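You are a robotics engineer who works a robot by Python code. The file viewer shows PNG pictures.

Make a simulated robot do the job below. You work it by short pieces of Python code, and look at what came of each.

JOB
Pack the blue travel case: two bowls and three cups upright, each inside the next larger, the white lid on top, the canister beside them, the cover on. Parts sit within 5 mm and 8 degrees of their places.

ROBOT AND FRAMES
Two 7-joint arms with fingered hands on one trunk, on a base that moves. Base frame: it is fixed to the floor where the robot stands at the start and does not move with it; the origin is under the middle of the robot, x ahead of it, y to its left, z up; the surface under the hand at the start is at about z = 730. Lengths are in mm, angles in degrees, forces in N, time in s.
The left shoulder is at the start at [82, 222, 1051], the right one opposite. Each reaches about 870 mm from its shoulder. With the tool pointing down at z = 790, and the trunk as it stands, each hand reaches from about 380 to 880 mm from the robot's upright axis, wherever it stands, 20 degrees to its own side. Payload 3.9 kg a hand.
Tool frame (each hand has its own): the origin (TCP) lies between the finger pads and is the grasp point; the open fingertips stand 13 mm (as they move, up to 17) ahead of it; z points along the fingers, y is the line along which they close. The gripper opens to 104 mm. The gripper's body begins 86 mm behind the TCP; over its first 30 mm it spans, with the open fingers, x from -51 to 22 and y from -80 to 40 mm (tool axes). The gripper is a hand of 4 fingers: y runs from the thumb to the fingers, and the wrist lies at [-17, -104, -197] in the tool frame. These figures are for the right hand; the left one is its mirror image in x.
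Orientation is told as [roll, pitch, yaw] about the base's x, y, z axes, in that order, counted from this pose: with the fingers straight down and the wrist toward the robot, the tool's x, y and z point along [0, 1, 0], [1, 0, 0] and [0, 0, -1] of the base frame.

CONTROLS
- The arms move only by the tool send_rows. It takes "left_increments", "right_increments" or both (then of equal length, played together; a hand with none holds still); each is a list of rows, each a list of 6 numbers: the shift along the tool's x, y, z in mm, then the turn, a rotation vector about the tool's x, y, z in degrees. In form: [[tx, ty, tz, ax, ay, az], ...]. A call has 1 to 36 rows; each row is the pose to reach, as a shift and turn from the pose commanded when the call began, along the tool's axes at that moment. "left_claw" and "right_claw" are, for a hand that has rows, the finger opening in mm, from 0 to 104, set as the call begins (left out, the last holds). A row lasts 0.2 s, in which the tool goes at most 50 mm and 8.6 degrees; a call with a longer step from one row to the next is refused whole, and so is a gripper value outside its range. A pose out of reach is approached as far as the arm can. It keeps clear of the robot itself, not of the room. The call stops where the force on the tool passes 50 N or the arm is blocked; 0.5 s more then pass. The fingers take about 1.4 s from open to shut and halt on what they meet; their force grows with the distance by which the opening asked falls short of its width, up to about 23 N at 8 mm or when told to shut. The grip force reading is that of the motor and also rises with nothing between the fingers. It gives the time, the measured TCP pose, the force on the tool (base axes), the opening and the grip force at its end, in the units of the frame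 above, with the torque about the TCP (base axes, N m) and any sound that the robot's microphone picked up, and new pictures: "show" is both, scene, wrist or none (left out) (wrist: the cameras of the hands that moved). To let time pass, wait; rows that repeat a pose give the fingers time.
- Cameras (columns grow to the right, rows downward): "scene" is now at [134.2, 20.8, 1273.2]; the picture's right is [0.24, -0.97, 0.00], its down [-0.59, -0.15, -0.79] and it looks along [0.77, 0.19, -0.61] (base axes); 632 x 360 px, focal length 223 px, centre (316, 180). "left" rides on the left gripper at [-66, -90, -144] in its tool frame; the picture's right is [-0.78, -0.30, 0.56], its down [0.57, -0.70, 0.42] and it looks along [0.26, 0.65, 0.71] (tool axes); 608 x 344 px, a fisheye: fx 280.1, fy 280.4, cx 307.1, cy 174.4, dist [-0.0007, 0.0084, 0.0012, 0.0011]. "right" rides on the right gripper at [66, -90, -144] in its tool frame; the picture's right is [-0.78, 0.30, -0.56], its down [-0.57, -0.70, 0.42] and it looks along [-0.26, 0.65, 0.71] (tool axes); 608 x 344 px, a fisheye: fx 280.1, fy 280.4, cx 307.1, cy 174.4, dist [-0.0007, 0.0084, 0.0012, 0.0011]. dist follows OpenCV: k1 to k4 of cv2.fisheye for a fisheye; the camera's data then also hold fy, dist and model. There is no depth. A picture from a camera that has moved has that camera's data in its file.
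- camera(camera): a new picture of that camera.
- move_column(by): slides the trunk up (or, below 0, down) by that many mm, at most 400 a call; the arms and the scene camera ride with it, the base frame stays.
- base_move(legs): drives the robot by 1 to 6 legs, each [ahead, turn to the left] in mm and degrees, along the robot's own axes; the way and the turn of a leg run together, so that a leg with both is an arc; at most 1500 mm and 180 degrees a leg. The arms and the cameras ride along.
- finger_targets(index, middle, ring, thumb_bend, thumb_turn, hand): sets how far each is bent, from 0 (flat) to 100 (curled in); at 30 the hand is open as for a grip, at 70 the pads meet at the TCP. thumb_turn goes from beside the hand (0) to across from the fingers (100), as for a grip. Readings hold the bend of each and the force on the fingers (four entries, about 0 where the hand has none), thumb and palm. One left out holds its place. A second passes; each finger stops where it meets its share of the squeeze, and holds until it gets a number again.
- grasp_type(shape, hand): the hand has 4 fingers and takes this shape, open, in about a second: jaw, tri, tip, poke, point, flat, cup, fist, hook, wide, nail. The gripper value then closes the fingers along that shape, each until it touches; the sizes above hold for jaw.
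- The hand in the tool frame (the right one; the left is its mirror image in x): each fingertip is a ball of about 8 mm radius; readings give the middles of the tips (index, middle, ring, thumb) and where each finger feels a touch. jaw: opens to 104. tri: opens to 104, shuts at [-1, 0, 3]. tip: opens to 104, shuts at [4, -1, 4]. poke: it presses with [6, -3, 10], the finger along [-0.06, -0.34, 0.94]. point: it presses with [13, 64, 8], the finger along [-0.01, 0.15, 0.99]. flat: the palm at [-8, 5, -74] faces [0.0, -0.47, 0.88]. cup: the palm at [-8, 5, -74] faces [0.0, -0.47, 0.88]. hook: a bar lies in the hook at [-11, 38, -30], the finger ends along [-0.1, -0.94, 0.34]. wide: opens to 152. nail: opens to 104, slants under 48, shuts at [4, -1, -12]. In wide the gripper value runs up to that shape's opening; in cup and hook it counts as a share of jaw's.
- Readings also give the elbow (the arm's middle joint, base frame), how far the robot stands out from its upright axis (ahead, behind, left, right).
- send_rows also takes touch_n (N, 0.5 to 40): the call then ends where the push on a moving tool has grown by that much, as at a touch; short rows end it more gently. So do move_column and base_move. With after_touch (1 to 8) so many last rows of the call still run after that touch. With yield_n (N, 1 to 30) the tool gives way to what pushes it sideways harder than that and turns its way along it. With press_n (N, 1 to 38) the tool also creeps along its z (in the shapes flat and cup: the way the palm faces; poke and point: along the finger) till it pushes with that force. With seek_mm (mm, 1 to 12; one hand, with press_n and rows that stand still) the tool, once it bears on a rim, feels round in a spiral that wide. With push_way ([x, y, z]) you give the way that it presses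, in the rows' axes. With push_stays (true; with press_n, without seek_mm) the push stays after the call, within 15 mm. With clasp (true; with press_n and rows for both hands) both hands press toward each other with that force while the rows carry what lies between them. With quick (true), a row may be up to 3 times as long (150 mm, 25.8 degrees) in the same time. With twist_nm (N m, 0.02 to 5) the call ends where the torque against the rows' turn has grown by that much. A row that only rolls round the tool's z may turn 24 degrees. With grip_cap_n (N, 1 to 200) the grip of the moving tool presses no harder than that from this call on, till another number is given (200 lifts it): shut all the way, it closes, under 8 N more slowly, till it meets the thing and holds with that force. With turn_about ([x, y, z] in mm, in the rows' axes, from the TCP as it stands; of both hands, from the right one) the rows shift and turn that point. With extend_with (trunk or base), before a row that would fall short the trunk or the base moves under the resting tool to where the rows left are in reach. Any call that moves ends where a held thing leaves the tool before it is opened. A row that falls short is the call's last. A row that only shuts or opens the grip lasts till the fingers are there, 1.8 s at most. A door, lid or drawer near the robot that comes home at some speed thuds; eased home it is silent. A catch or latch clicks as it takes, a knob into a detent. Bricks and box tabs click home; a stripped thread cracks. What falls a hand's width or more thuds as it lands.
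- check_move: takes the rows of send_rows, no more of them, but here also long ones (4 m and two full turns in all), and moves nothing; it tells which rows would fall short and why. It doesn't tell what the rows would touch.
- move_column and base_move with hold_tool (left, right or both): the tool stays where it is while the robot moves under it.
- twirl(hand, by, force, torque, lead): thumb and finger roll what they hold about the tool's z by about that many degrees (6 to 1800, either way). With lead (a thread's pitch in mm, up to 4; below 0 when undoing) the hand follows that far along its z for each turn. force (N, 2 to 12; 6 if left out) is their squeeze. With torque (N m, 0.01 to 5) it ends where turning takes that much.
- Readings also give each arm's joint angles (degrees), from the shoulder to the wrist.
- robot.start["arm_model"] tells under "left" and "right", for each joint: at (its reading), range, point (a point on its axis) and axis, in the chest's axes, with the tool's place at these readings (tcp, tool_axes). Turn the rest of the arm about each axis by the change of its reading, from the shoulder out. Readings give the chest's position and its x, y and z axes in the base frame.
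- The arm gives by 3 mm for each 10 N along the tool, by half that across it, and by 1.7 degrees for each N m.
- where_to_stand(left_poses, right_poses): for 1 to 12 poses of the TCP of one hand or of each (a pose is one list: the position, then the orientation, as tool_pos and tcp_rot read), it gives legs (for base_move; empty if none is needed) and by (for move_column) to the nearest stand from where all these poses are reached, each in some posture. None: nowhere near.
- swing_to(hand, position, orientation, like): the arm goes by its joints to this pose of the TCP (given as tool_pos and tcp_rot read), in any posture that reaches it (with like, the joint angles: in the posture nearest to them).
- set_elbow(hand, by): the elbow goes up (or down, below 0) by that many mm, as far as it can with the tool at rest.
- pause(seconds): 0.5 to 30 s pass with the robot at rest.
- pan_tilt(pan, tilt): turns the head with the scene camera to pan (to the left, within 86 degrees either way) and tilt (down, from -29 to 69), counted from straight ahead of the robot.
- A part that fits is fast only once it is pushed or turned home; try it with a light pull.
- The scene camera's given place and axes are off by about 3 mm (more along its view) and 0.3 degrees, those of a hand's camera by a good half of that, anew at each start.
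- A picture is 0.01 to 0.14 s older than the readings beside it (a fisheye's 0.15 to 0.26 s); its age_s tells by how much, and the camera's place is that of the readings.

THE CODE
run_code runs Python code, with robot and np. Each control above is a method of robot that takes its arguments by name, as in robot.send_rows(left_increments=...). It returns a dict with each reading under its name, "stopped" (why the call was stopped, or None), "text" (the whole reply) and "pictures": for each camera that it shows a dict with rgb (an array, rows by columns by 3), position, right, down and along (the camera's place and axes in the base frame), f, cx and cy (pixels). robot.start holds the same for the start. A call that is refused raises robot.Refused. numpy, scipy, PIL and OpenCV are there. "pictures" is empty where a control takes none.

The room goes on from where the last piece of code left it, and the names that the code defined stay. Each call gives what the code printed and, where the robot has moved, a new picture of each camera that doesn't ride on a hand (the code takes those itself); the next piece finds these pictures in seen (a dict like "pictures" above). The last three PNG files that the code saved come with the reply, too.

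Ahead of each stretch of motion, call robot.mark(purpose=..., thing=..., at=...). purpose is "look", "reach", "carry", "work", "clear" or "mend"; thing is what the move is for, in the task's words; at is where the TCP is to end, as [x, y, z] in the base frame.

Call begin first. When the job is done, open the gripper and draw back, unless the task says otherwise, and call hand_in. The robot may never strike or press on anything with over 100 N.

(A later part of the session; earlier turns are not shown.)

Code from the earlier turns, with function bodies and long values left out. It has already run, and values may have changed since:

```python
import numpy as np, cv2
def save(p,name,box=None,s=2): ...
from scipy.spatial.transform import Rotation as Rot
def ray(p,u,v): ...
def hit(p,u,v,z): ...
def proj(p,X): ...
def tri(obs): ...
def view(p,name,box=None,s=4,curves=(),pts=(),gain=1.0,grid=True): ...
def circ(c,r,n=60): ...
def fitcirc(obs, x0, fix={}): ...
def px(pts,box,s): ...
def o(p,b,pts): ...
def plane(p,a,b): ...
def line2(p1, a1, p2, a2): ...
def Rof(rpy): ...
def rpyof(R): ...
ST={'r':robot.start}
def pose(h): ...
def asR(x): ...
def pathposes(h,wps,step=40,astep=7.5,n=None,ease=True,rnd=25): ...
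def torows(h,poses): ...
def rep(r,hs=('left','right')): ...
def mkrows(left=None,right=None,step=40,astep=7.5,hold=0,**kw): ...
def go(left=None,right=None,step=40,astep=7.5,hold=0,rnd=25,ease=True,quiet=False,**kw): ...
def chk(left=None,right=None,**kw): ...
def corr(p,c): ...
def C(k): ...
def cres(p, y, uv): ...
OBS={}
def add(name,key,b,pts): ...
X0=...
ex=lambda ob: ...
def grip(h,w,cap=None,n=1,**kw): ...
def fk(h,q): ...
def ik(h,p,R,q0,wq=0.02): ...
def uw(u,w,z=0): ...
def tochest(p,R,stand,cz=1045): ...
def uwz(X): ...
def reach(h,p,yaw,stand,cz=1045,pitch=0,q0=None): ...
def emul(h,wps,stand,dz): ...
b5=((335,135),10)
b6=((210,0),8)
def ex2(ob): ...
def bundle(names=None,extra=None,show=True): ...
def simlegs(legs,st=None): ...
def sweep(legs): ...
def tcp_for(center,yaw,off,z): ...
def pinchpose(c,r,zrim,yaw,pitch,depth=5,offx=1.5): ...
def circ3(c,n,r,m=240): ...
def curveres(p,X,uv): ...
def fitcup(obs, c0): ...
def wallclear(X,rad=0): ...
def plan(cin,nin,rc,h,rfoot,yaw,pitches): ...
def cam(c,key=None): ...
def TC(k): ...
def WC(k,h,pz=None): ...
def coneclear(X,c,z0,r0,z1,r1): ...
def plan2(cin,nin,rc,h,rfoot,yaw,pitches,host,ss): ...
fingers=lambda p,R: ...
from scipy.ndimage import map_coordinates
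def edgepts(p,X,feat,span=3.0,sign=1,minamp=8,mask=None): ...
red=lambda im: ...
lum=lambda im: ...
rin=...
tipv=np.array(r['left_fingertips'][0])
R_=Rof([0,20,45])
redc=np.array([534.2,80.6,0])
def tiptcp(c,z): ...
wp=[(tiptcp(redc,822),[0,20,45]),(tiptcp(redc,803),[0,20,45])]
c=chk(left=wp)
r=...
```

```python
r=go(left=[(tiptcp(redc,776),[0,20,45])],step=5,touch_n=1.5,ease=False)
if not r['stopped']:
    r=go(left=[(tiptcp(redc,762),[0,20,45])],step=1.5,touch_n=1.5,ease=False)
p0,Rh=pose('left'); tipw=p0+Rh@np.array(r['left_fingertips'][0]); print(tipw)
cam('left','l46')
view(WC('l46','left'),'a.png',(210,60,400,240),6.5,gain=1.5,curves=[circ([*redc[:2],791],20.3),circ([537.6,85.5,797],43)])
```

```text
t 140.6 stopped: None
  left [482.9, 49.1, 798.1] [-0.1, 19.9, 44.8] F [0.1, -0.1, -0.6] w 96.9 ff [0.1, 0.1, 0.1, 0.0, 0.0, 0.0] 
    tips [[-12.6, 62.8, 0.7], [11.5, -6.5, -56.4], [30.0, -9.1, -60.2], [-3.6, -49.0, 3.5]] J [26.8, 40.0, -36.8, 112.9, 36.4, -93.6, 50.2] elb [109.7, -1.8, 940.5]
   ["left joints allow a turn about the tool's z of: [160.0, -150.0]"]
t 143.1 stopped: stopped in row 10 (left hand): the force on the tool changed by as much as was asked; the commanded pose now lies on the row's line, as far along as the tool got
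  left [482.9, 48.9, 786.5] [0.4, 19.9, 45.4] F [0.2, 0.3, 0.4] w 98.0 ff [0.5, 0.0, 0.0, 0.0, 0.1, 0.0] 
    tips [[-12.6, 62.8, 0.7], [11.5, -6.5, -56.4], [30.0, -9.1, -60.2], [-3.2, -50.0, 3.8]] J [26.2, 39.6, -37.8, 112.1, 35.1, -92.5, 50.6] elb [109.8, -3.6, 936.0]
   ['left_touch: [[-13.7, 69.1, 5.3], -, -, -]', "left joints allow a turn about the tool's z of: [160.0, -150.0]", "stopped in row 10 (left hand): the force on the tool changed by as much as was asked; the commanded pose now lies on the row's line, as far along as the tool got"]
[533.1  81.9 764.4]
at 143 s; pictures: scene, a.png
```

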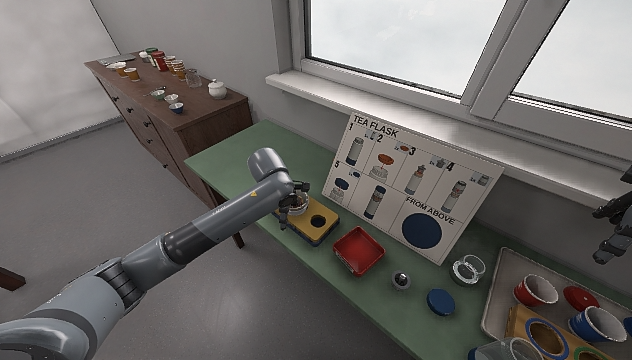

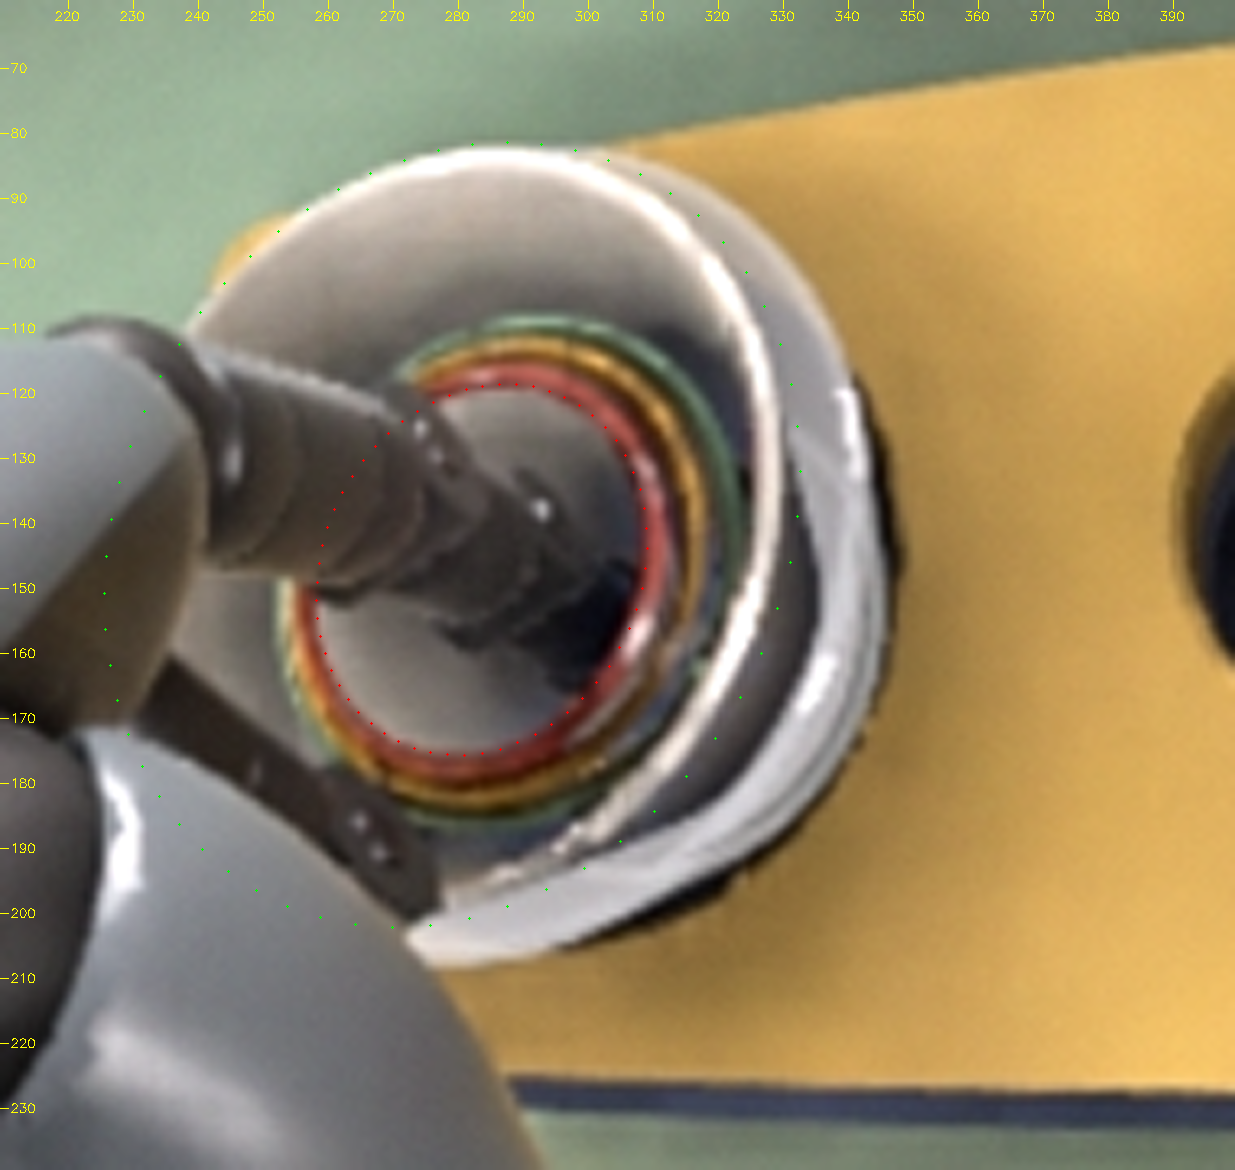

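```python
d=np.array([np.cos(np.radians(48)),np.sin(np.radians(48)),0])
p0,Rh=pose('left')
r=go(left=[(p0+d*5.2+[0,0,0.4],Rh)],step=1.3,ease=False,hold=2,touch_n=4)
cam('left','l47')
view(WC('l47','left'),'a.png',(210,60,400,240),6.5,gain=1.5,curves=[circ([537.6,84.3,791],20.3),circ([537.6,85.5,798],43)])
```

```text
t 144.7 stopped: None
  left [486.9, 51.3, 787.9] [0.2, 20.0, 45.4] F [0.2, -0.9, 0.7] w 97.9 ff [0.0, 0.0, 0.0, 0.0, 0.0, 0.1] 
    tips [[-12.6, 62.8, 0.7], [11.5, -6.5, -56.4], [30.0, -9.1, -60.2], [-3.2, -50.0, 3.8]] J [27.1, 39.3, -37.8, 110.8, 35.4, -92.3, 50.1] elb [111.6, -2.2, 938.0]
   ['left_mean force: [0.1, -0.15, -0.04]', 'right_mean force: [-0.01, -0.31, 0.01]', "left joints allow a turn about the tool's z of: [150.0, -150.0]"]
at 145 s; pictures: scene, a.png
```

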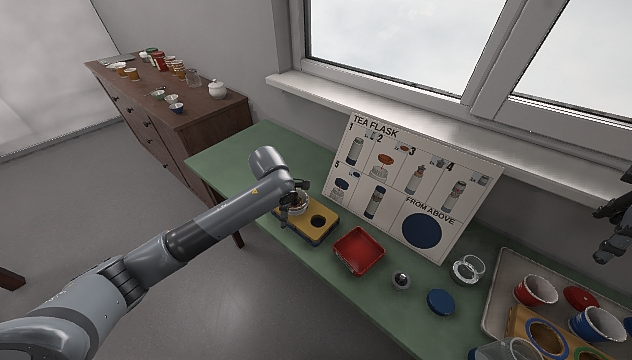

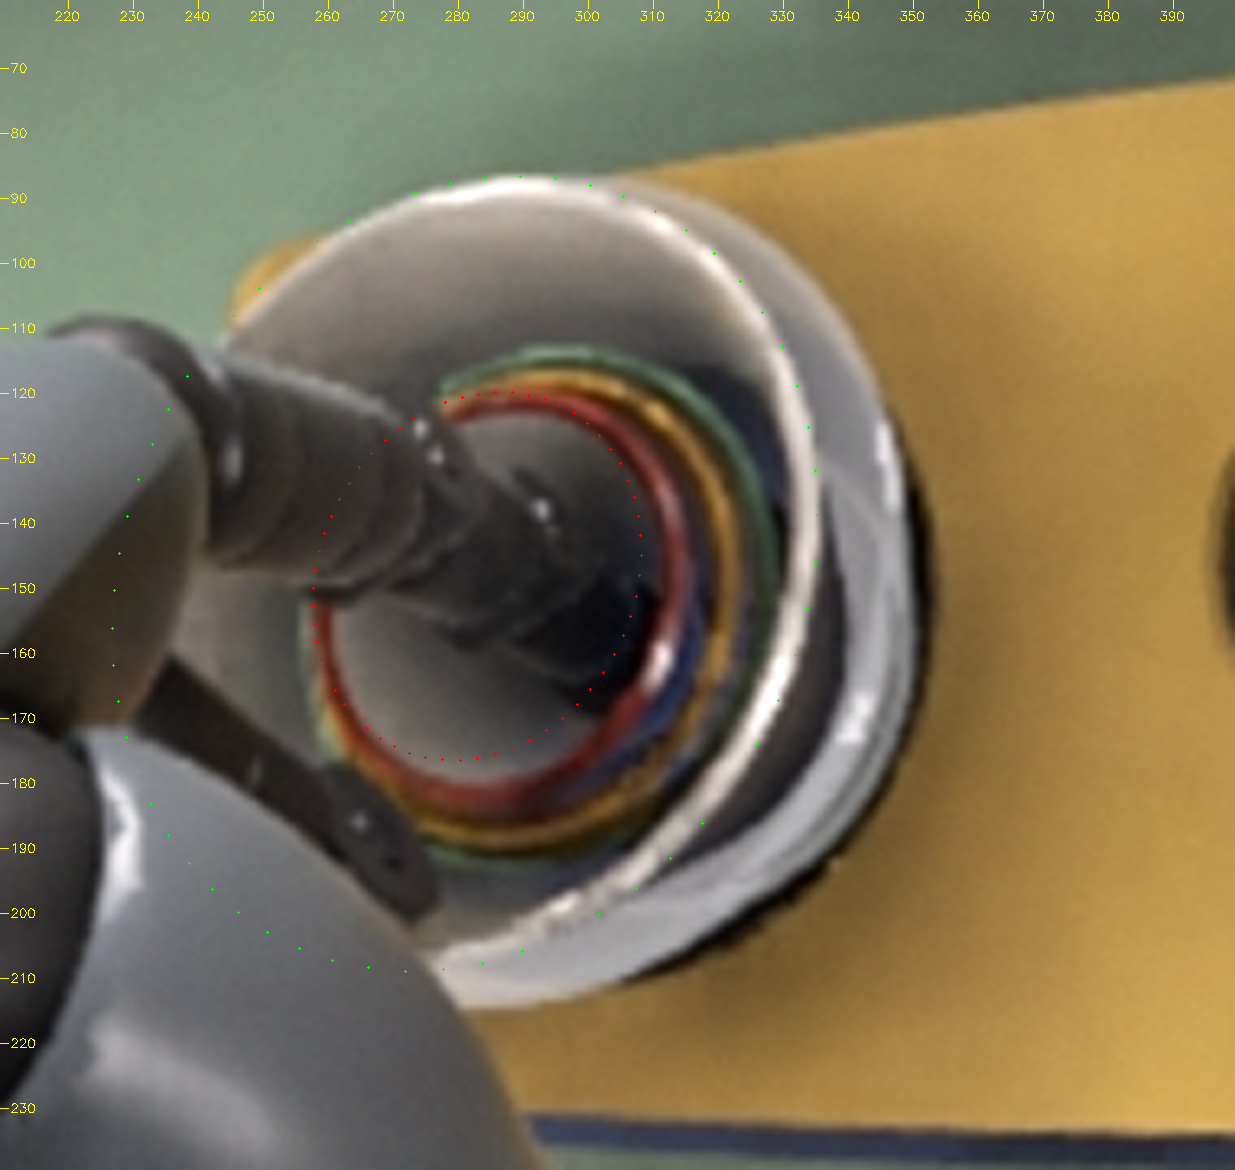

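```python
p0,Rh=pose('left')
r=go(left=[(p0+d*3.3+[0,0,-0.3],Rh)],step=1.2,ease=False,hold=2,touch_n=4)
cam('left','l48')
view(WC('l48','left'),'a.png',(210,60,400,240),6.5,gain=1.5,curves=[circ([537.6,84.3,791],20.3),circ([537.6,85.5,798],43)])
```

```text
t 145.9 stopped: None
  left [489.5, 51.7, 786.9] [0.2, 20.0, 45.4] F [-0.3, 0.1, 0.0] w 97.9 ff [0.2, 0.1, 0.0, 0.1, 0.1, 0.0] 
    tips [[-12.6, 62.8, 0.7], [11.5, -6.5, -56.4], [30.0, -9.1, -60.2], [-3.2, -50.0, 3.8]] J [27.4, 39.0, -37.9, 110.2, 35.4, -92.2, 50.0] elb [114.3, -2.8, 939.0]
   ['left_mean force: [-0.33, 0.25, -0.11]', 'right_mean force: [-0.13, -0.14, 0.1]', "left joints allow a turn about the tool's z of: [150.0, -150.0]"]
at 146 s; pictures: scene, a.png
```

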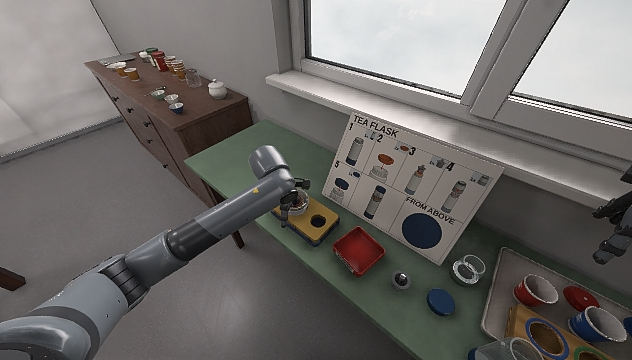

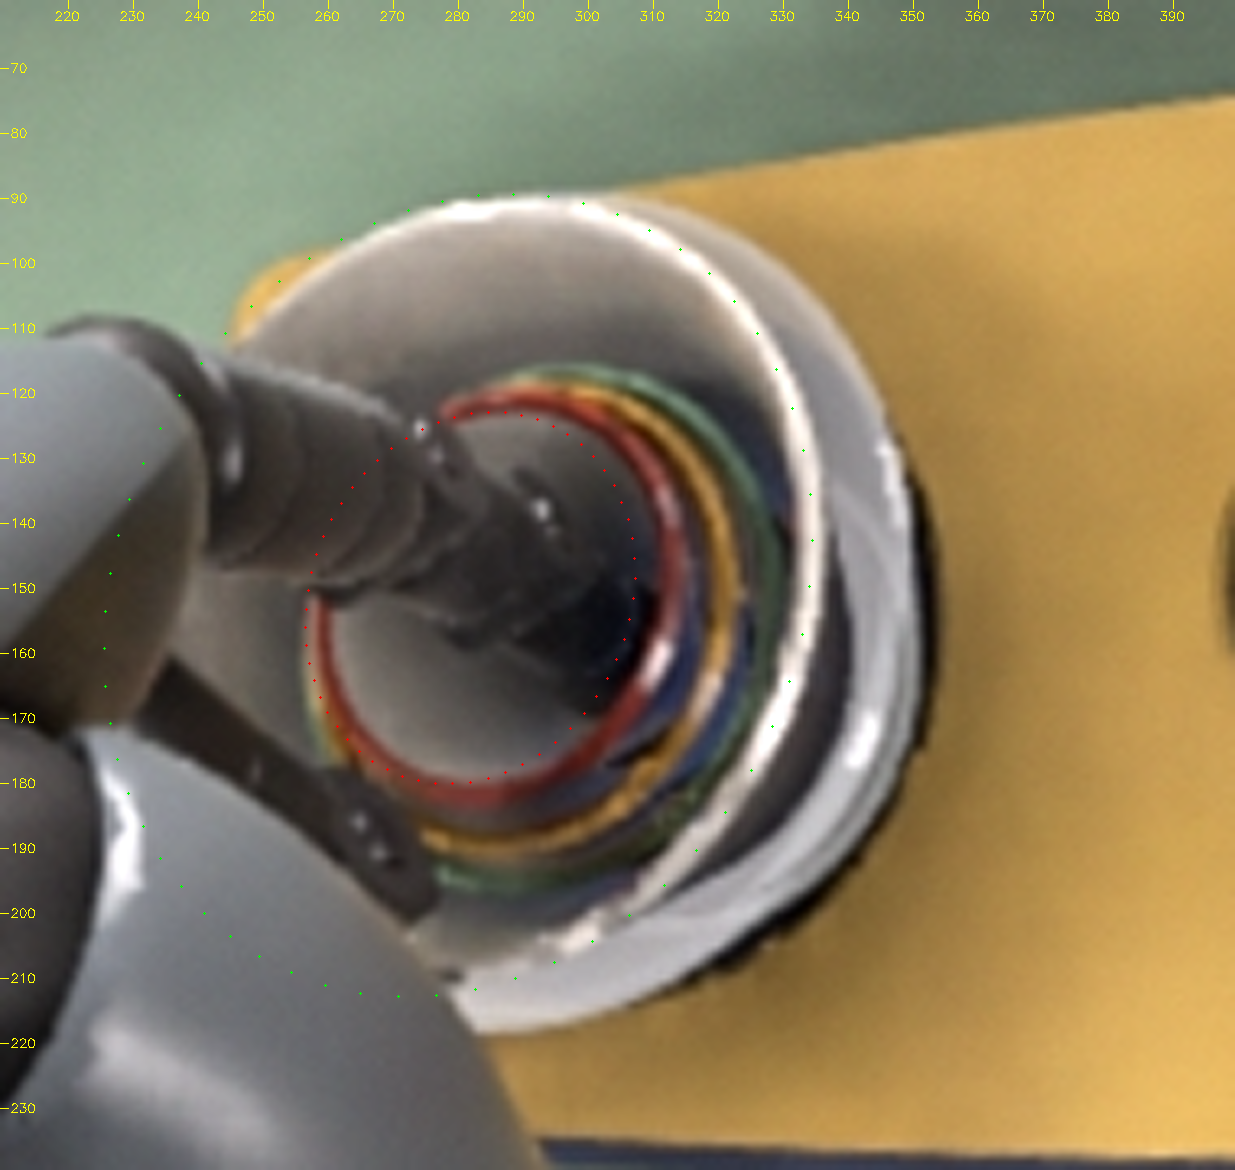

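```python
robot.mark(purpose="clear",thing="red cup",at=[200,150,1060])
p0,Rh=pose('left')
r=go(left=[(p0-d*2+[0,0,6],Rh),(p0-d*3+[0,0,55],Rh)],step=14,rnd=5,hold=1)
cam('left','l49')
view(WC('l49','left'),'a.png',(240,90,460,260),6,gain=1.4,curves=[circ([537.6,84.3,791],20.3),circ([537.6,85.5,798],43),circ(X0['well2'][:3],X0['well2'][3])])
for yaw in (-40,-55,-70):
    print('lid',yaw); chk(right=[([840,-800,960],[0,0,-30]),([834,-1053,830],[0,0,yaw]),([834,-1053,745],[0,0,yaw])])
    print('can',yaw); chk(right=[([760,-720,980],[0,0,-30]),([684,-842,860],[0,0,yaw]),([684,-842,775],[0,0,yaw])])
print('cover'); chk(right=[([900,-700,960],[0,0,-30]),([933,-873,880],[0,0,-77]),([933,-873,820],[0,0,-77])])
```

```text
t 147.4 stopped: None
  left [487.1, 51.9, 843.1] [0.3, 19.9, 45.5] F [-0.4, -0.6, 0.8] w 97.9 ff [0.1, 0.0, 0.1, 0.0, 0.0, 0.0] 
    tips [[-12.6, 62.8, 0.7], [11.5, -6.5, -56.4], [30.0, -9.1, -60.2], [-3.2, -50.0, 3.8]] J [30.4, 39.8, -33.8, 114.8, 39.5, -99.7, 50.7] elb [123.6, 9.7, 951.2]
   ["left joints allow a turn about the tool's z of: [160.0, -150.0]"]
lid -40
right hand would fall short: row 3, 4, 5, 6, 7, 8, 9, 10, 11, 12, 13, 14, 15, 16, 17, 18, 19 (row 3: joint 2 at its end (1 is at the shoulder); short by 21.0 mm and 2.0 degrees; another posture of the arm reaches the last pose; with extend_with the robot looks for a place from which the rows are in reach)
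right fingertips at the last pose, as now bent (base frame): [[883.0, -1077.0, 740.0], [872.0, -1098.0, 741.0], [810.0, -1071.0, 798.0], [790.0, -1015.0, 742.0]]
can -40
right hand would fall short: row 3, 4, 5, 6, 7, 8, 9, 10, 11, 12, 13, 14, 15 (row 3: joint 2 at its end (1 is at the shoulder); short by 39.0 mm and 5.0 degrees; another posture of the arm reaches the last pose; with extend_with the robot looks for a place from which the rows are in reach)
right fingertips at the last pose, as now bent (base frame): [[733.0, -866.0, 769.0], [722.0, -887.0, 770.0], [660.0, -860.0, 828.0], [640.0, -804.0, 772.0]]
lid -55
right hand would fall short: row 3, 4, 5, 6, 7, 8, 9, 10, 11, 12, 13, 14, 15, 16, 17, 18, 19 (row 3: joint 2 at its end (1 is at the shoulder); short by 21.0 mm and 2.0 degrees; another posture of the arm reaches the last pose; with extend_with the robot looks for a place from which the rows are in reach)
right fingertips at the last pose, as now bent (base frame): [[875.0, -1089.0, 740.0], [859.0, -1106.0, 741.0], [806.0, -1064.0, 798.0], [802.0, -1005.0, 742.0]]
can -55
right hand would fall short: row 3, 4, 5, 6, 7, 8, 9, 10, 11, 12, 13, 14, 15 (row 3: joint 2 at its end (1 is at the shoulder); short by 39.0 mm and 5.0 degrees; another posture of the arm reaches the last pose; with extend_with the robot looks for a place from which the rows are in reach)
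right fingertips at the last pose, as now bent (base frame): [[725.0, -878.0, 769.0], [709.0, -895.0, 770.0], [656.0, -853.0, 828.0], [652.0, -794.0, 772.0]]
lid -70
right hand would fall short: row 3, 4, 5, 6, 7, 8, 9, 10, 11, 12, 13, 14, 15, 16, 17, 18, 19 (row 3: joint 2 at its end (1 is at the shoulder); short by 21.0 mm and 2.0 degrees; another posture of the arm reaches the last pose; with extend_with the robot looks for a place from which the rows are in reach)
right fingertips at the last pose, as now bent (base frame): [[864.0, -1098.0, 740.0], [844.0, -1111.0, 741.0], [804.0, -1056.0, 798.0], [815.0, -998.0, 742.0]]
can -70
right hand would fall short: row 3, 4, 5, 6, 7, 8, 9, 10, 11, 12, 13, 14, 15, 16 (row 3: joint 2 at its end (1 is at the shoulder); short by 37.0 mm and 5.0 degrees; another posture of the arm reaches the last pose; with extend_with the robot looks for a place from which the rows are in reach)
right fingertips at the last pose, as now bent (base frame): [[714.0, -887.0, 769.0], [694.0, -900.0, 770.0], [654.0, -845.0, 828.0], [665.0, -787.0, 772.0]]
cover
every row is in reach
right fingertips at the last pose, as now bent (base frame): [[957.0, -921.0, 815.0], [936.0, -932.0, 816.0], [903.0, -872.0, 874.0], [921.0, -816.0, 818.0]]
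at 147 s; pictures: scene, a.png
```

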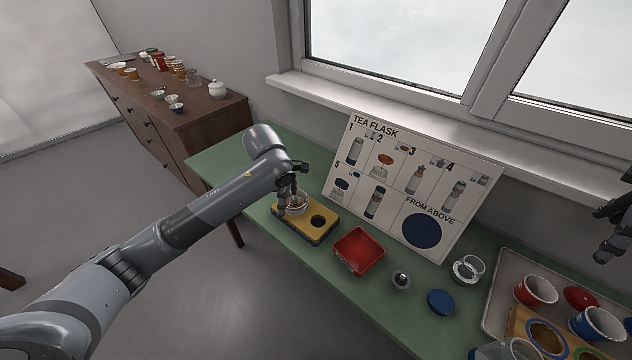

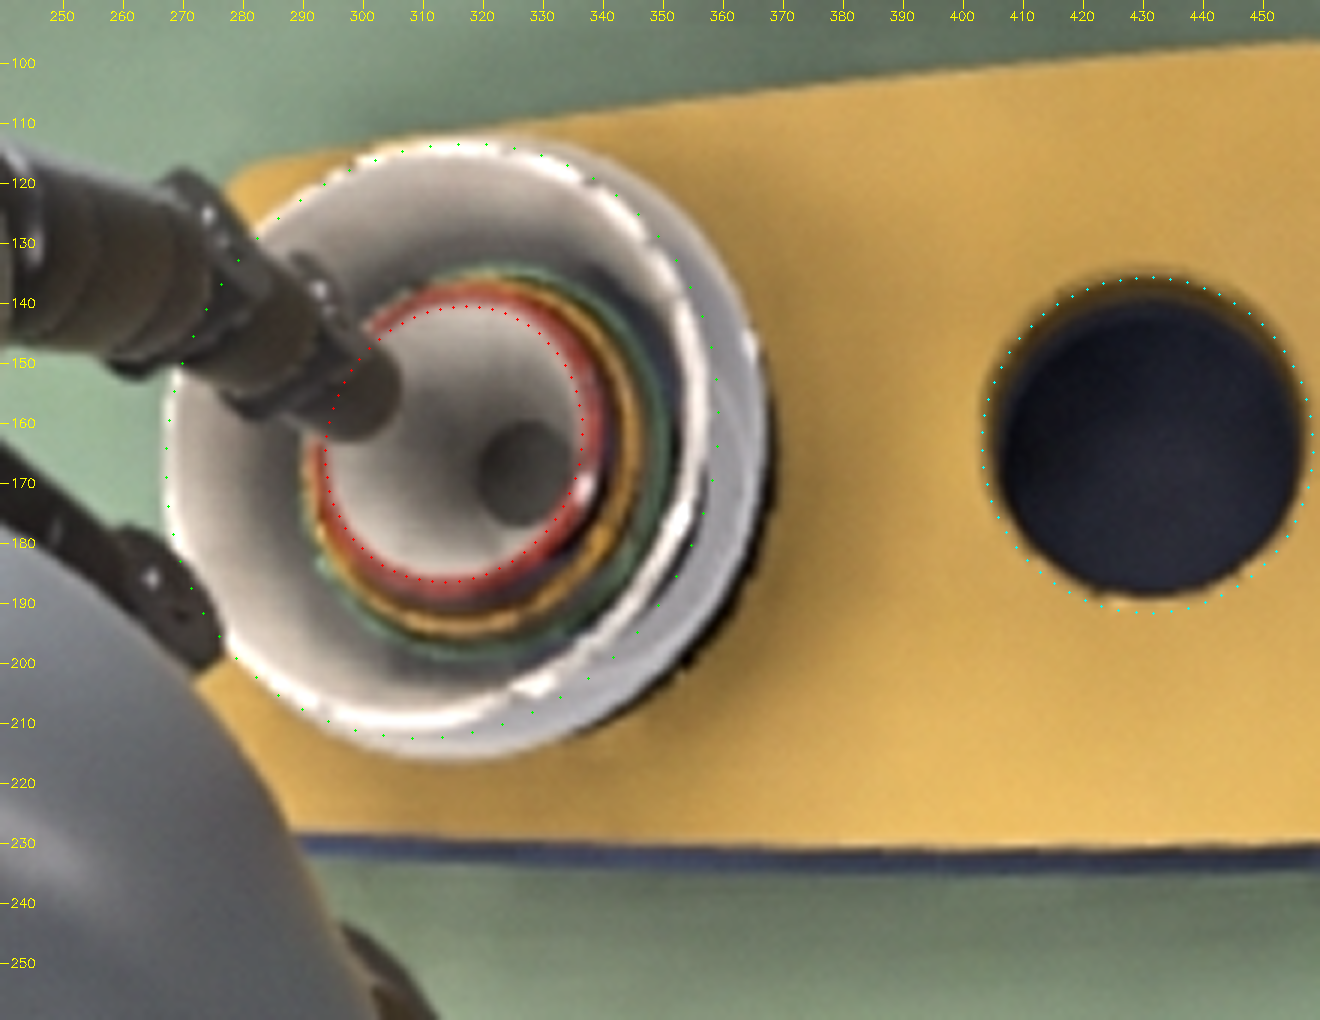

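```python
c=WC('l49','left'); b16=((240,90),6)
res_={}
for n_,uv,z,r_ in [('red',[(400,303),(465,281),(540,302),(590,365),(602,440),(580,515),(520,578),(450,595),(380,572),(330,515),(316,450)],790.5,23.3),
                ('yellow',[(490,277),(570,305),(622,370),(640,450),(622,535),(570,600),(465,638),(390,622),(330,570),(303,480)],786,26.8),
                ('green',[(510,263),(590,292),(650,360),(672,450),(650,540),(590,620),(470,661),(390,645),(320,580)],780,30.4),
                ('white',[(260,228),(350,160),(450,137),(560,156),(650,222),(700,320),(711,420),(690,530),(630,630),(540,698),(420,735),(320,722),(235,665),(165,470)],798,43),
                ('glass',[(540,138),(630,172),(710,245),(757,345),(767,440),(745,550),(680,650),(570,735),(450,761),(370,750)],790.6,46.5),
                ('well2',[(981,430),(1020,320),(1140,264),(1265,315),(1313,440),(1270,550),(1150,598),(1030,550)],765.2,24.4)]:
    a=fitcirc([(c,px(uv,*b16))],[537,83,z,r_] if n_!='well2' else X0['well2'],fix={2:z})[0]; res_[n_]=a; print(n_,a)
wellc=res_['well2'][:2]+X0['well'][:2]-X0['well2'][:2]; print('well',wellc)
for n_ in ['glass','white','green','yellow','red']: print(n_,res_[n_][:2]-wellc)
def chk1(**kw):
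    r=robot.check_move(**mkrows(**kw)); t=r['text'].split('\n')[0]; return t[:40]+' ... '+t[t.find('('):t.find('(')+110] if 'short' in t else t
for yaw in (-40,-60):
    for via in ([930,-700,930],[900,-800,900]):
        print(yaw,via,chk1(right=[(via,[0,0,-30]),([900,-930,880],[0,0,yaw]),([834,-1053,830],[0,0,yaw]),([834,-1053,745],[0,0,yaw])]))
        print('   can',chk1(right=[(via,[0,0,-30]),([760,-842,860],[0,0,yaw]),([684,-842,830],[0,0,yaw]),([684,-842,775],[0,0,yaw])]))
st=ST['r']['robot x, y, heading']
for n_,p in [('lid',[834,-1053,745]),('can',[684,-842,775])]:
    for yaw in (-20,-40,-60,-80):
        q,e,ea=reach('right',p,yaw,st,cz=1132,q0=[10,100,-20,80,-110,60,-130]); print(n_,yaw,q,round(e),round(ea))
```

```text
red [538.6  83.9 790.5  22.9]
yellow [536.6  83.7 786.   27. ]
green [537.   85.  780.   30.7]
white [538.1  86.6 798.   43.3]
glass [538.2  84.1 790.6  46.5]
well2 [559.9 -11.1 765.2  24.6]
well [539.6  84.5]
glass [-1.3 -0.3]
white [-1.4  2.1]
green [-2.6  0.5]
yellow [-3.  -0.7]
red [-0.9 -0.6]
-40 [930, -700, 930] right hand would fall short: row 17, 18, ... (row 17: joint 2, 3, 7 at its end (1 is at the shoulder); short by 27.0 mm and 0.0 degrees; another posture of
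   can right hand would fall short: row 12, 13, ... (row 12: joint 2 at its end (1 is at the shoulder); short by 36.0 mm and 2.0 degrees; another posture of the a
-40 [900, -800, 900] right hand would fall short: row 5, 6, 7 ... (row 5: joint 2 at its end (1 is at the shoulder); short by 39.0 mm and 4.0 degrees; another posture of the ar
   can right hand would fall short: row 5, 6, 7 ... (row 5: joint 2 at its end (1 is at the shoulder); short by 39.0 mm and 4.0 degrees; another posture of the ar
-60 [930, -700, 930] right hand would fall short: row 18, 19, ... (row 18: joint 2, 3 at its end (1 is at the shoulder); short by 11.0 mm and 0.0 degrees; another posture of th
   can every row is in reach
-60 [900, -800, 900] right hand would fall short: row 4, 5, 6 ... (row 4: joint 2 at its end (1 is at the shoulder); short by 12.0 mm and 1.0 degrees; another posture of the ar
   can right hand would fall short: row 5, 6, 7 ... (row 5: joint 2 at its end (1 is at the shoulder); short by 40.0 mm and 4.0 degrees; another posture of the ar
lid -20 [ -31.    92.9  -59.4   36.9 -142.9  -31.1  -60.6] 0 0
lid -40 [ -14.7  100.   -79.6   49.6 -149.8  -15.7  -33.3] 0 0
lid -60 [ -60.    75.1   12.4   45.1  -85.8   29.2 -134.9] 0 0
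lid -80 [ -51.6   89.5  -18.8   42.6  -69.5   33.8 -110.1] 0 0
can -20 [ -19.7  129.6  -93.3  113.3  -64.8  -41.7 -136.3] 0 0
can -40 [ -28.4  133.   -84.2  119.9  -44.3  -35.5 -134.9] 0 0
can -60 [  17.3  134.8  -98.   122.6 -145.1   30.8  -26.3] 0 0
can -80 [  -1.5  132.9  -80.7  117.2 -116.5   31.2  -28.5] 0 0
at 147 s; pictures: scene
```

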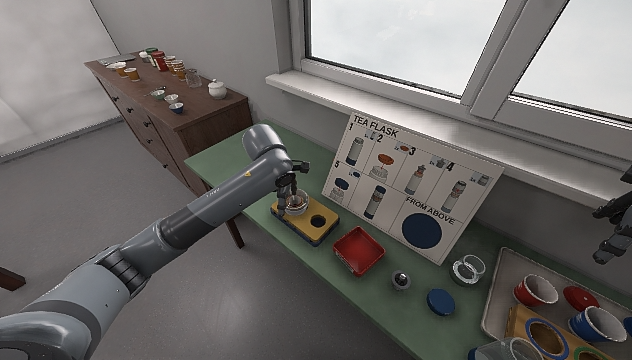

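```python
def emul2(h,wps,stand,dz=0):
    r=ST['r']; x,y,hd=r['robot x, y, heading']
    Zs=Rot.from_euler('z',stand[2],degrees=True).as_matrix(); Zc=Rot.from_euler('z',hd,degrees=True).as_matrix()
    out=[]
    for p,o_ in wps:
        pl=Zs.T@(np.array(p,float)-[stand[0],stand[1],dz]); out.append((Zc@pl+[x,y,0],Zc@Zs.T@asR(o_)))
    t=robot.check_move(**{h+'_increments':torows(h,out)})['text'].split('\n')[0]
    return t[:50]+' ... '+t[t.find('('):t.find('(')+100] if 'short' in t else 'ok'
pas=lambda z:[(uw(700,-850,z),[0,0,-25]),(uw(700,-620,z),[0,0,10]),(uw(640,-380,z),[0,0,40])]
for legs in ([[0,-10]],[[0,-16]],[[40,-12]],[[40,-18]],[[70,-18]]):
    st=simlegs(legs)[-1]; print(legs,st,uwz(np.r_[st[:2],0]))
    print('  lid',emul2('right',[([870,-900,900],[0,0,-45]),([834,-1053,830],[0,0,-55]),([834,-1053,745],[0,0,-55]),([834,-1053,880],[0,0,-55])]+pas(950)+[([538,85,860],[0,0,70]),([538,85,810],[0,0,70])],st))
    print('  can',emul2('right',[([780,-820,900],[0,0,-45]),([684,-842,830],[0,0,-55]),([684,-842,775],[0,0,-55]),([684,-842,880],[0,0,-55])]+pas(960)+[([558,-11,860],[0,0,70]),([558,-11,780],[0,0,70])],st))
    print('  cov',emul2('right',[([933,-873,880],[0,0,-77]),([933,-873,820],[0,0,-77]),([933,-873,950],[0,0,-77]),(uw(680,-850,1020),[0,0,-50]),(uw(680,-620,1020),[0,0,-10]),(uw(620,-380,1000),[0,0,10]),([548,45,940],[0,0,13]),([548,45,845],[0,0,13])],st))
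```

```text
[[0, -10]] [ 219.4 -430.8   34.6] [ 113.6 -469.9    0. ]
  lid right hand would fall short: row 3, 8, 9 (row 3: j ... (row 3: joint 3, 7 at its end (1 is at the shoulder); short by 42.0 mm and 0.0 degrees; the last pos
  can right hand would fall short: row 1, 2, 3, 4, 5, 8, ... (row 1: joint 2 at its end (1 is at the shoulder); short by 162.0 mm and 23.0 degrees; another postu
  cov right hand would fall short: row 7, 8 (row 7: the  ... (row 7: the arm would meet the other arm; short by 133.0 mm and 1.0 degrees; the last pose is in rea
[[0, -16]] [ 219.4 -430.8   28.6] [ 113.6 -469.9    0. ]
  lid right hand would fall short: row 8, 9 (row 8: the  ... (row 8: the arm would meet the other arm; short by 225.0 mm and 19.0 degrees; the last pose is in re
  can right hand would fall short: row 4, 5, 8, 9 (row 4 ... (row 4: joint 2 at its end (1 is at the shoulder); short by 21.0 mm and 0.0 degrees; the last pose i
  cov right hand would fall short: row 7, 8 (row 7: the  ... (row 7: the arm would meet the other arm; short by 194.0 mm and 2.0 degrees; the last pose is in rea
[[40, -12]] [ 250.6 -405.9   32.6] [ 149.7 -452.9    0. ]
  lid right hand would fall short: row 3, 4, 8, 9 (row 3 ... (row 3: joint 3, 7 at its end (1 is at the shoulder); short by 60.0 mm and 0.0 degrees; the last pos
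  can right hand would fall short: row 1, 2, 3, 4, 5, 8, ... (row 1: joint 2 at its end (1 is at the shoulder); short by 190.0 mm and 26.0 degrees; another postu
  cov right hand would fall short: row 7, 8 (row 7: the  ... (row 7: the arm would meet the other arm; short by 159.0 mm and 1.0 degrees; the last pose is in rea
[[40, -18]] [ 251.8 -407.6   26.6] [ 150.5 -454.9    0. ]
  lid right hand would fall short: row 8, 9 (row 8: the  ... (row 8: the arm would meet the other arm; short by 218.0 mm and 18.0 degrees; the last pose is in re
  can right hand would fall short: row 4, 5, 8, 9 (row 4 ... (row 4: joint 2 at its end (1 is at the shoulder); short by 34.0 mm and 0.0 degrees; another posture
  cov right hand would fall short: row 7, 8 (row 7: the  ... (row 7: the arm would meet the other arm; short by 210.0 mm and 2.0 degrees; the last pose is in rea
[[70, -18]] [ 276.1 -390.2   26.6] [ 178.1 -443.6    0. ]
  lid right hand would fall short: row 3, 8, 9 (row 3: j ... (row 3: joint 3, 7 at its end (1 is at the shoulder); short by 33.0 mm and 0.0 degrees; the last pos
  can right hand would fall short: row 1, 2, 3, 4, 5, 8, ... (row 1: joint 2 at its end (1 is at the shoulder); short by 134.0 mm and 18.0 degrees; another postu
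  cov right hand would fall short: row 7, 8 (row 7: the  ... (row 7: the arm would meet the other arm; short by 194.0 mm and 2.0 degrees; the last pose is in rea
at 147 s; pictures: scene
```

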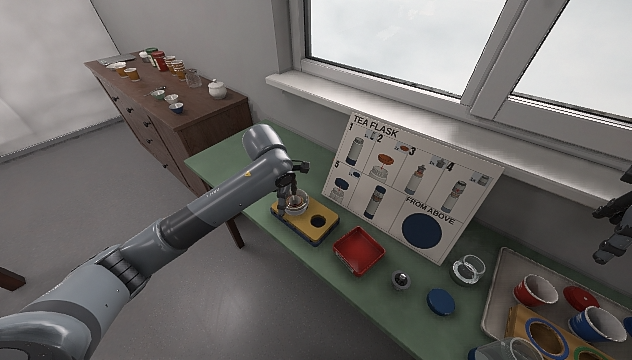

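```python
robot.mark(purpose="clear",thing="left hand, out of the right hand's way",at=[120,130,1040])
wp=[([400,110,930],[0,10,45]),([120,130,1040],[0,0,50])]
print(chk1(left=wp))
r=go(left=wp,step=42)
for legs in ([[0,-14]],[[0,-18]],[[40,-18]],[[40,-24]]):
    st=simlegs(legs)[-1]; print(legs,st,uwz(np.r_[st[:2],0]))
    print('  lid',emul2('right',[([880,-850,900],[0,0,-45]),([834,-1053,830],[0,0,-55]),([834,-1053,745],[0,0,-55]),([834,-1053,880],[0,0,-55])]+pas(950)+[([538,85,860],[0,0,70]),([538,85,810],[0,0,70])],st))
    print('  can',emul2('right',[([850,-750,930],[0,0,-30]),([780,-820,860],[0,0,-55]),([684,-842,830],[0,0,-55]),([684,-842,775],[0,0,-55]),([700,-842,860],[0,0,-55])]+pas(950)+[([558,-11,860],[0,0,70]),([558,-11,780],[0,0,70])],st))
    print('  cov',emul2('right',[([933,-873,880],[0,0,-77]),([933,-873,820],[0,0,-77]),([933,-873,950],[0,0,-77]),(uw(680,-850,1020),[0,0,-50]),(uw(680,-620,1020),[0,0,-10]),(uw(620,-380,1000),[0,0,10]),([548,45,940],[0,0,13]),([548,45,845],[0,0,13])],st))
```

```text
every row is in reach
t 151.0 stopped: None
  left [121.2, 131.1, 1039.1] [-0.1, 0.1, 49.7] F [0.2, 0.1, -0.1] w 97.9 ff [0.1, 0.1, 0.1, 0.1, 0.0, 0.0] 
    tips [[-12.6, 62.8, 0.7], [11.5, -6.5, -56.4], [30.0, -9.1, -60.2], [-3.2, -50.0, 3.8]] J [-56.0, 59.5, 74.7, 142.4, 88.5, -76.3, 17.6] elb [-180.1, -174.4, 1097.2]
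   ["left joints allow a turn about the tool's z of: [130.0, 0.0]"]
[[0, -14]] [ 219.4 -430.8   30.6] [ 113.6 -469.9    0. ]
  lid ok
  can ok
  cov ok
[[0, -18]] [ 219.4 -430.8   26.6] [ 113.6 -469.9    0. ]
  lid ok
  can ok
  cov right hand would fall short: row 7, 8 (row 7: the  ... (row 7: the arm would meet the robot's body; short by 6.0 mm and 0.0 degrees; the last pose is in re
[[40, -18]] [ 251.8 -407.6   26.6] [ 150.5 -454.9    0. ]
  lid ok
  can right hand would fall short: row 5 (row 5: joint 2 ... (row 5: joint 2 at its end (1 is at the shoulder); short by 5.0 mm and 0.0 degrees; another posture 
  cov ok
[[40, -24]] [ 252.9 -409.4   20.6] [ 151.1 -456.9    0. ]
  lid ok
  can ok
  cov right hand would fall short: row 7, 8 (row 7: the  ... (row 7: the arm would meet the robot's body; short by 34.0 mm and 0.0 degrees; no clear posture reac
at 151 s; pictures: scene
```

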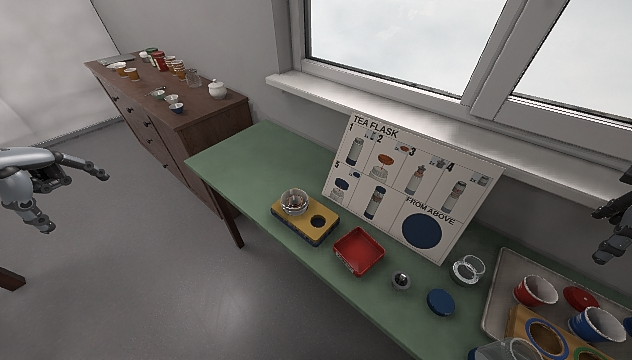

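```python
robot.mark(purpose="reach",thing="white lid",at=[834,-1053,745])
r=robot.base_move(legs=[[0,-15]]); ST['r']=r; print(r['robot x, y, heading']); rep(r,['right'])
wp=[([870,-830,920],[0,0,-42]),([836,-1030,840],[0,0,-55]),([834,-1053,795],[0,0,-55])]
t_=chk1(right=wp+[([834,-1053,745],[0,0,-55])]); print(t_)
if 'every' in t_:
    r=go(right=wp,right_claw=36,hold=1)
    cam('right','r50')
    lc=X0['lid']
    view(WC('r50','right'),'a.png',(140,140,400,344),5.5,gain=1.3,curves=[circ(lc[:3],lc[3])])
```

```text
[220.1, -432.2, 29.8]
t 152.7 stopped: None
  right [791.9, -617.7, 1008.3] [0.4, 0.0, -9.8] F [-0.7, -0.3, -0.4] w 94.5 ff [0.0, 0.1, 0.1, 0.1, 0.0, 0.0] 
    tips [[12.5, 53.5, 5.1], [-10.8, 58.4, 4.1], [-30.2, -6.5, -53.9], [0.1, -57.2, 2.2]] J [50.9, 140.8, -58.7, 126.5, -88.7, 49.5, -122.5] elb [425.8, -813.3, 1312.5]
every row is in reach
t 156.5 stopped: None
  right [835.5, -1051.3, 793.0] [-0.1, -0.3, -55.1] F [0.0, -0.9, 1.1] w 36.8 ff [0.0, 0.1, 0.0, 0.0, 0.0, 0.1] 
    tips [[9.5, 25.6, 4.5], [-10.7, 25.4, 4.2], [-30.2, -6.5, -53.9], [-0.6, -26.9, 2.9]] J [32.9, 110.6, -107.4, 62.2, -47.5, 15.2, -144.0] elb [540.0, -826.0, 1209.8]
   ["right joints allow a turn about the tool's z of: [0.0, 0.0]"]
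at 157 s; pictures: scene, a.png
```

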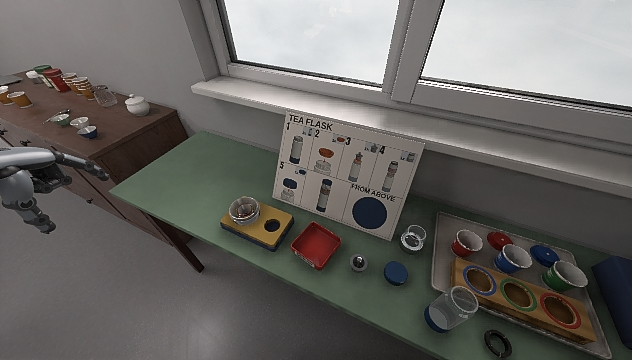

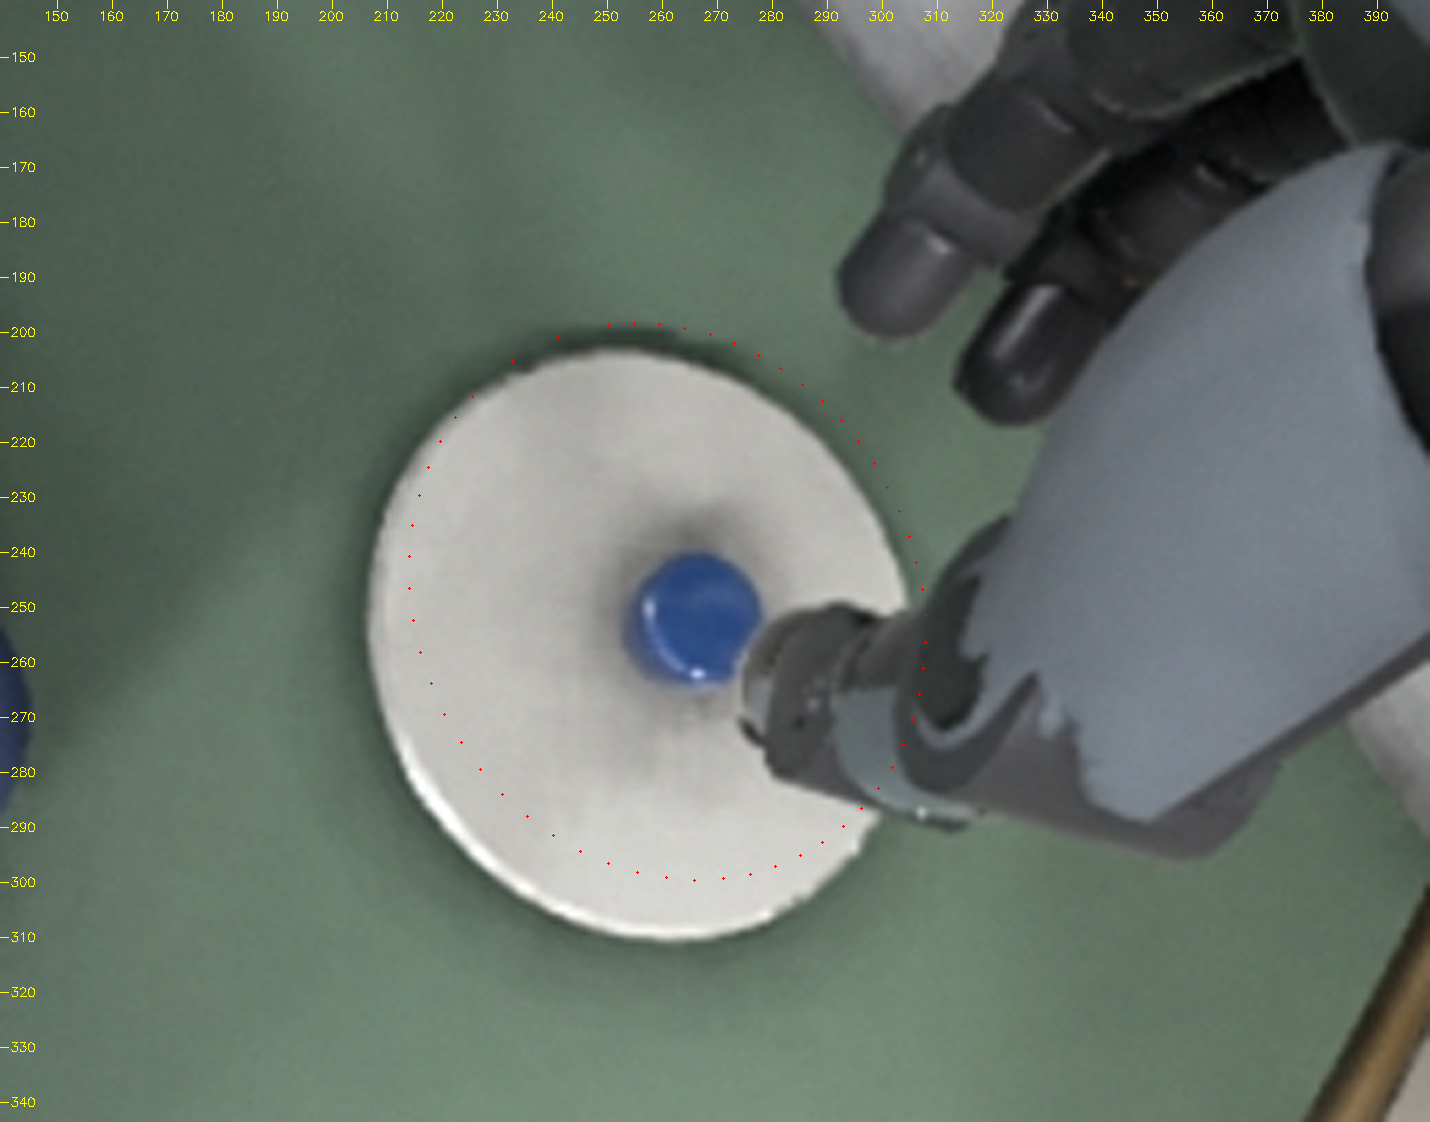

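```python
b17=((140,140),5.5); c=WC('r50','right')
le=px([(367,620),(385,510),(440,420),(520,368),(610,349),(700,362),(800,420),(870,505),(905,595),(860,850),(790,908),(680,941),(570,922),(470,855),(400,760)],*b17)
kt=px([(645,600),(660,566),(695,552),(740,570),(762,615),(700,680),(660,650)],*b17)
f,e=fitcirc([(c,le),(C('s9'),OBS['lid'][0][1]),(C('r1'),OBS['lid'][1][1])],X0['lid']); print('lid',f,e,uwz(f[:3]))
for z in (735,738,741,744): print(z,fitcirc([(c,le)],X0['lid'],fix={2:z})[0])
X,e=tri([(c,*px([703,615],*b17)),(C('s9'),*px([948,500],*b5)),(C('r1'),*px([903,605],*b6))]); print('knob',X,e)
print('knob top',fitcirc([(c,kt)],[*f[:2],750,9],fix={0:f[0],1:f[1]}))
view(c,'a.png',(235,225,295,280),20,gain=1.2)
view(C('s9'),'b.png',(410,170,450,202),30,gain=1.5)
```

```text
lid [  829.9 -1042.3   739.6    43.8] 0.3611874722771068 [  565.7 -1206.2   739.6]
735 [  829.8 -1044.6   735.     44.7]
738 [  829.9 -1043.    738.     44. ]
741 [  830.  -1041.4   741.     43.4]
744 [  830.1 -1039.8   744.     42.7]
knob [  830.9 -1043.1   750.9] [array([-0.4, -0.9]), array([-0.3,  0.3]), array([ 0.6, -0. ])]
knob top (array([  829.9, -1042.3,   752.7,     9. ]), np.float64(0.22620005860649614))
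at 157 s; pictures: a.png, b.png
```

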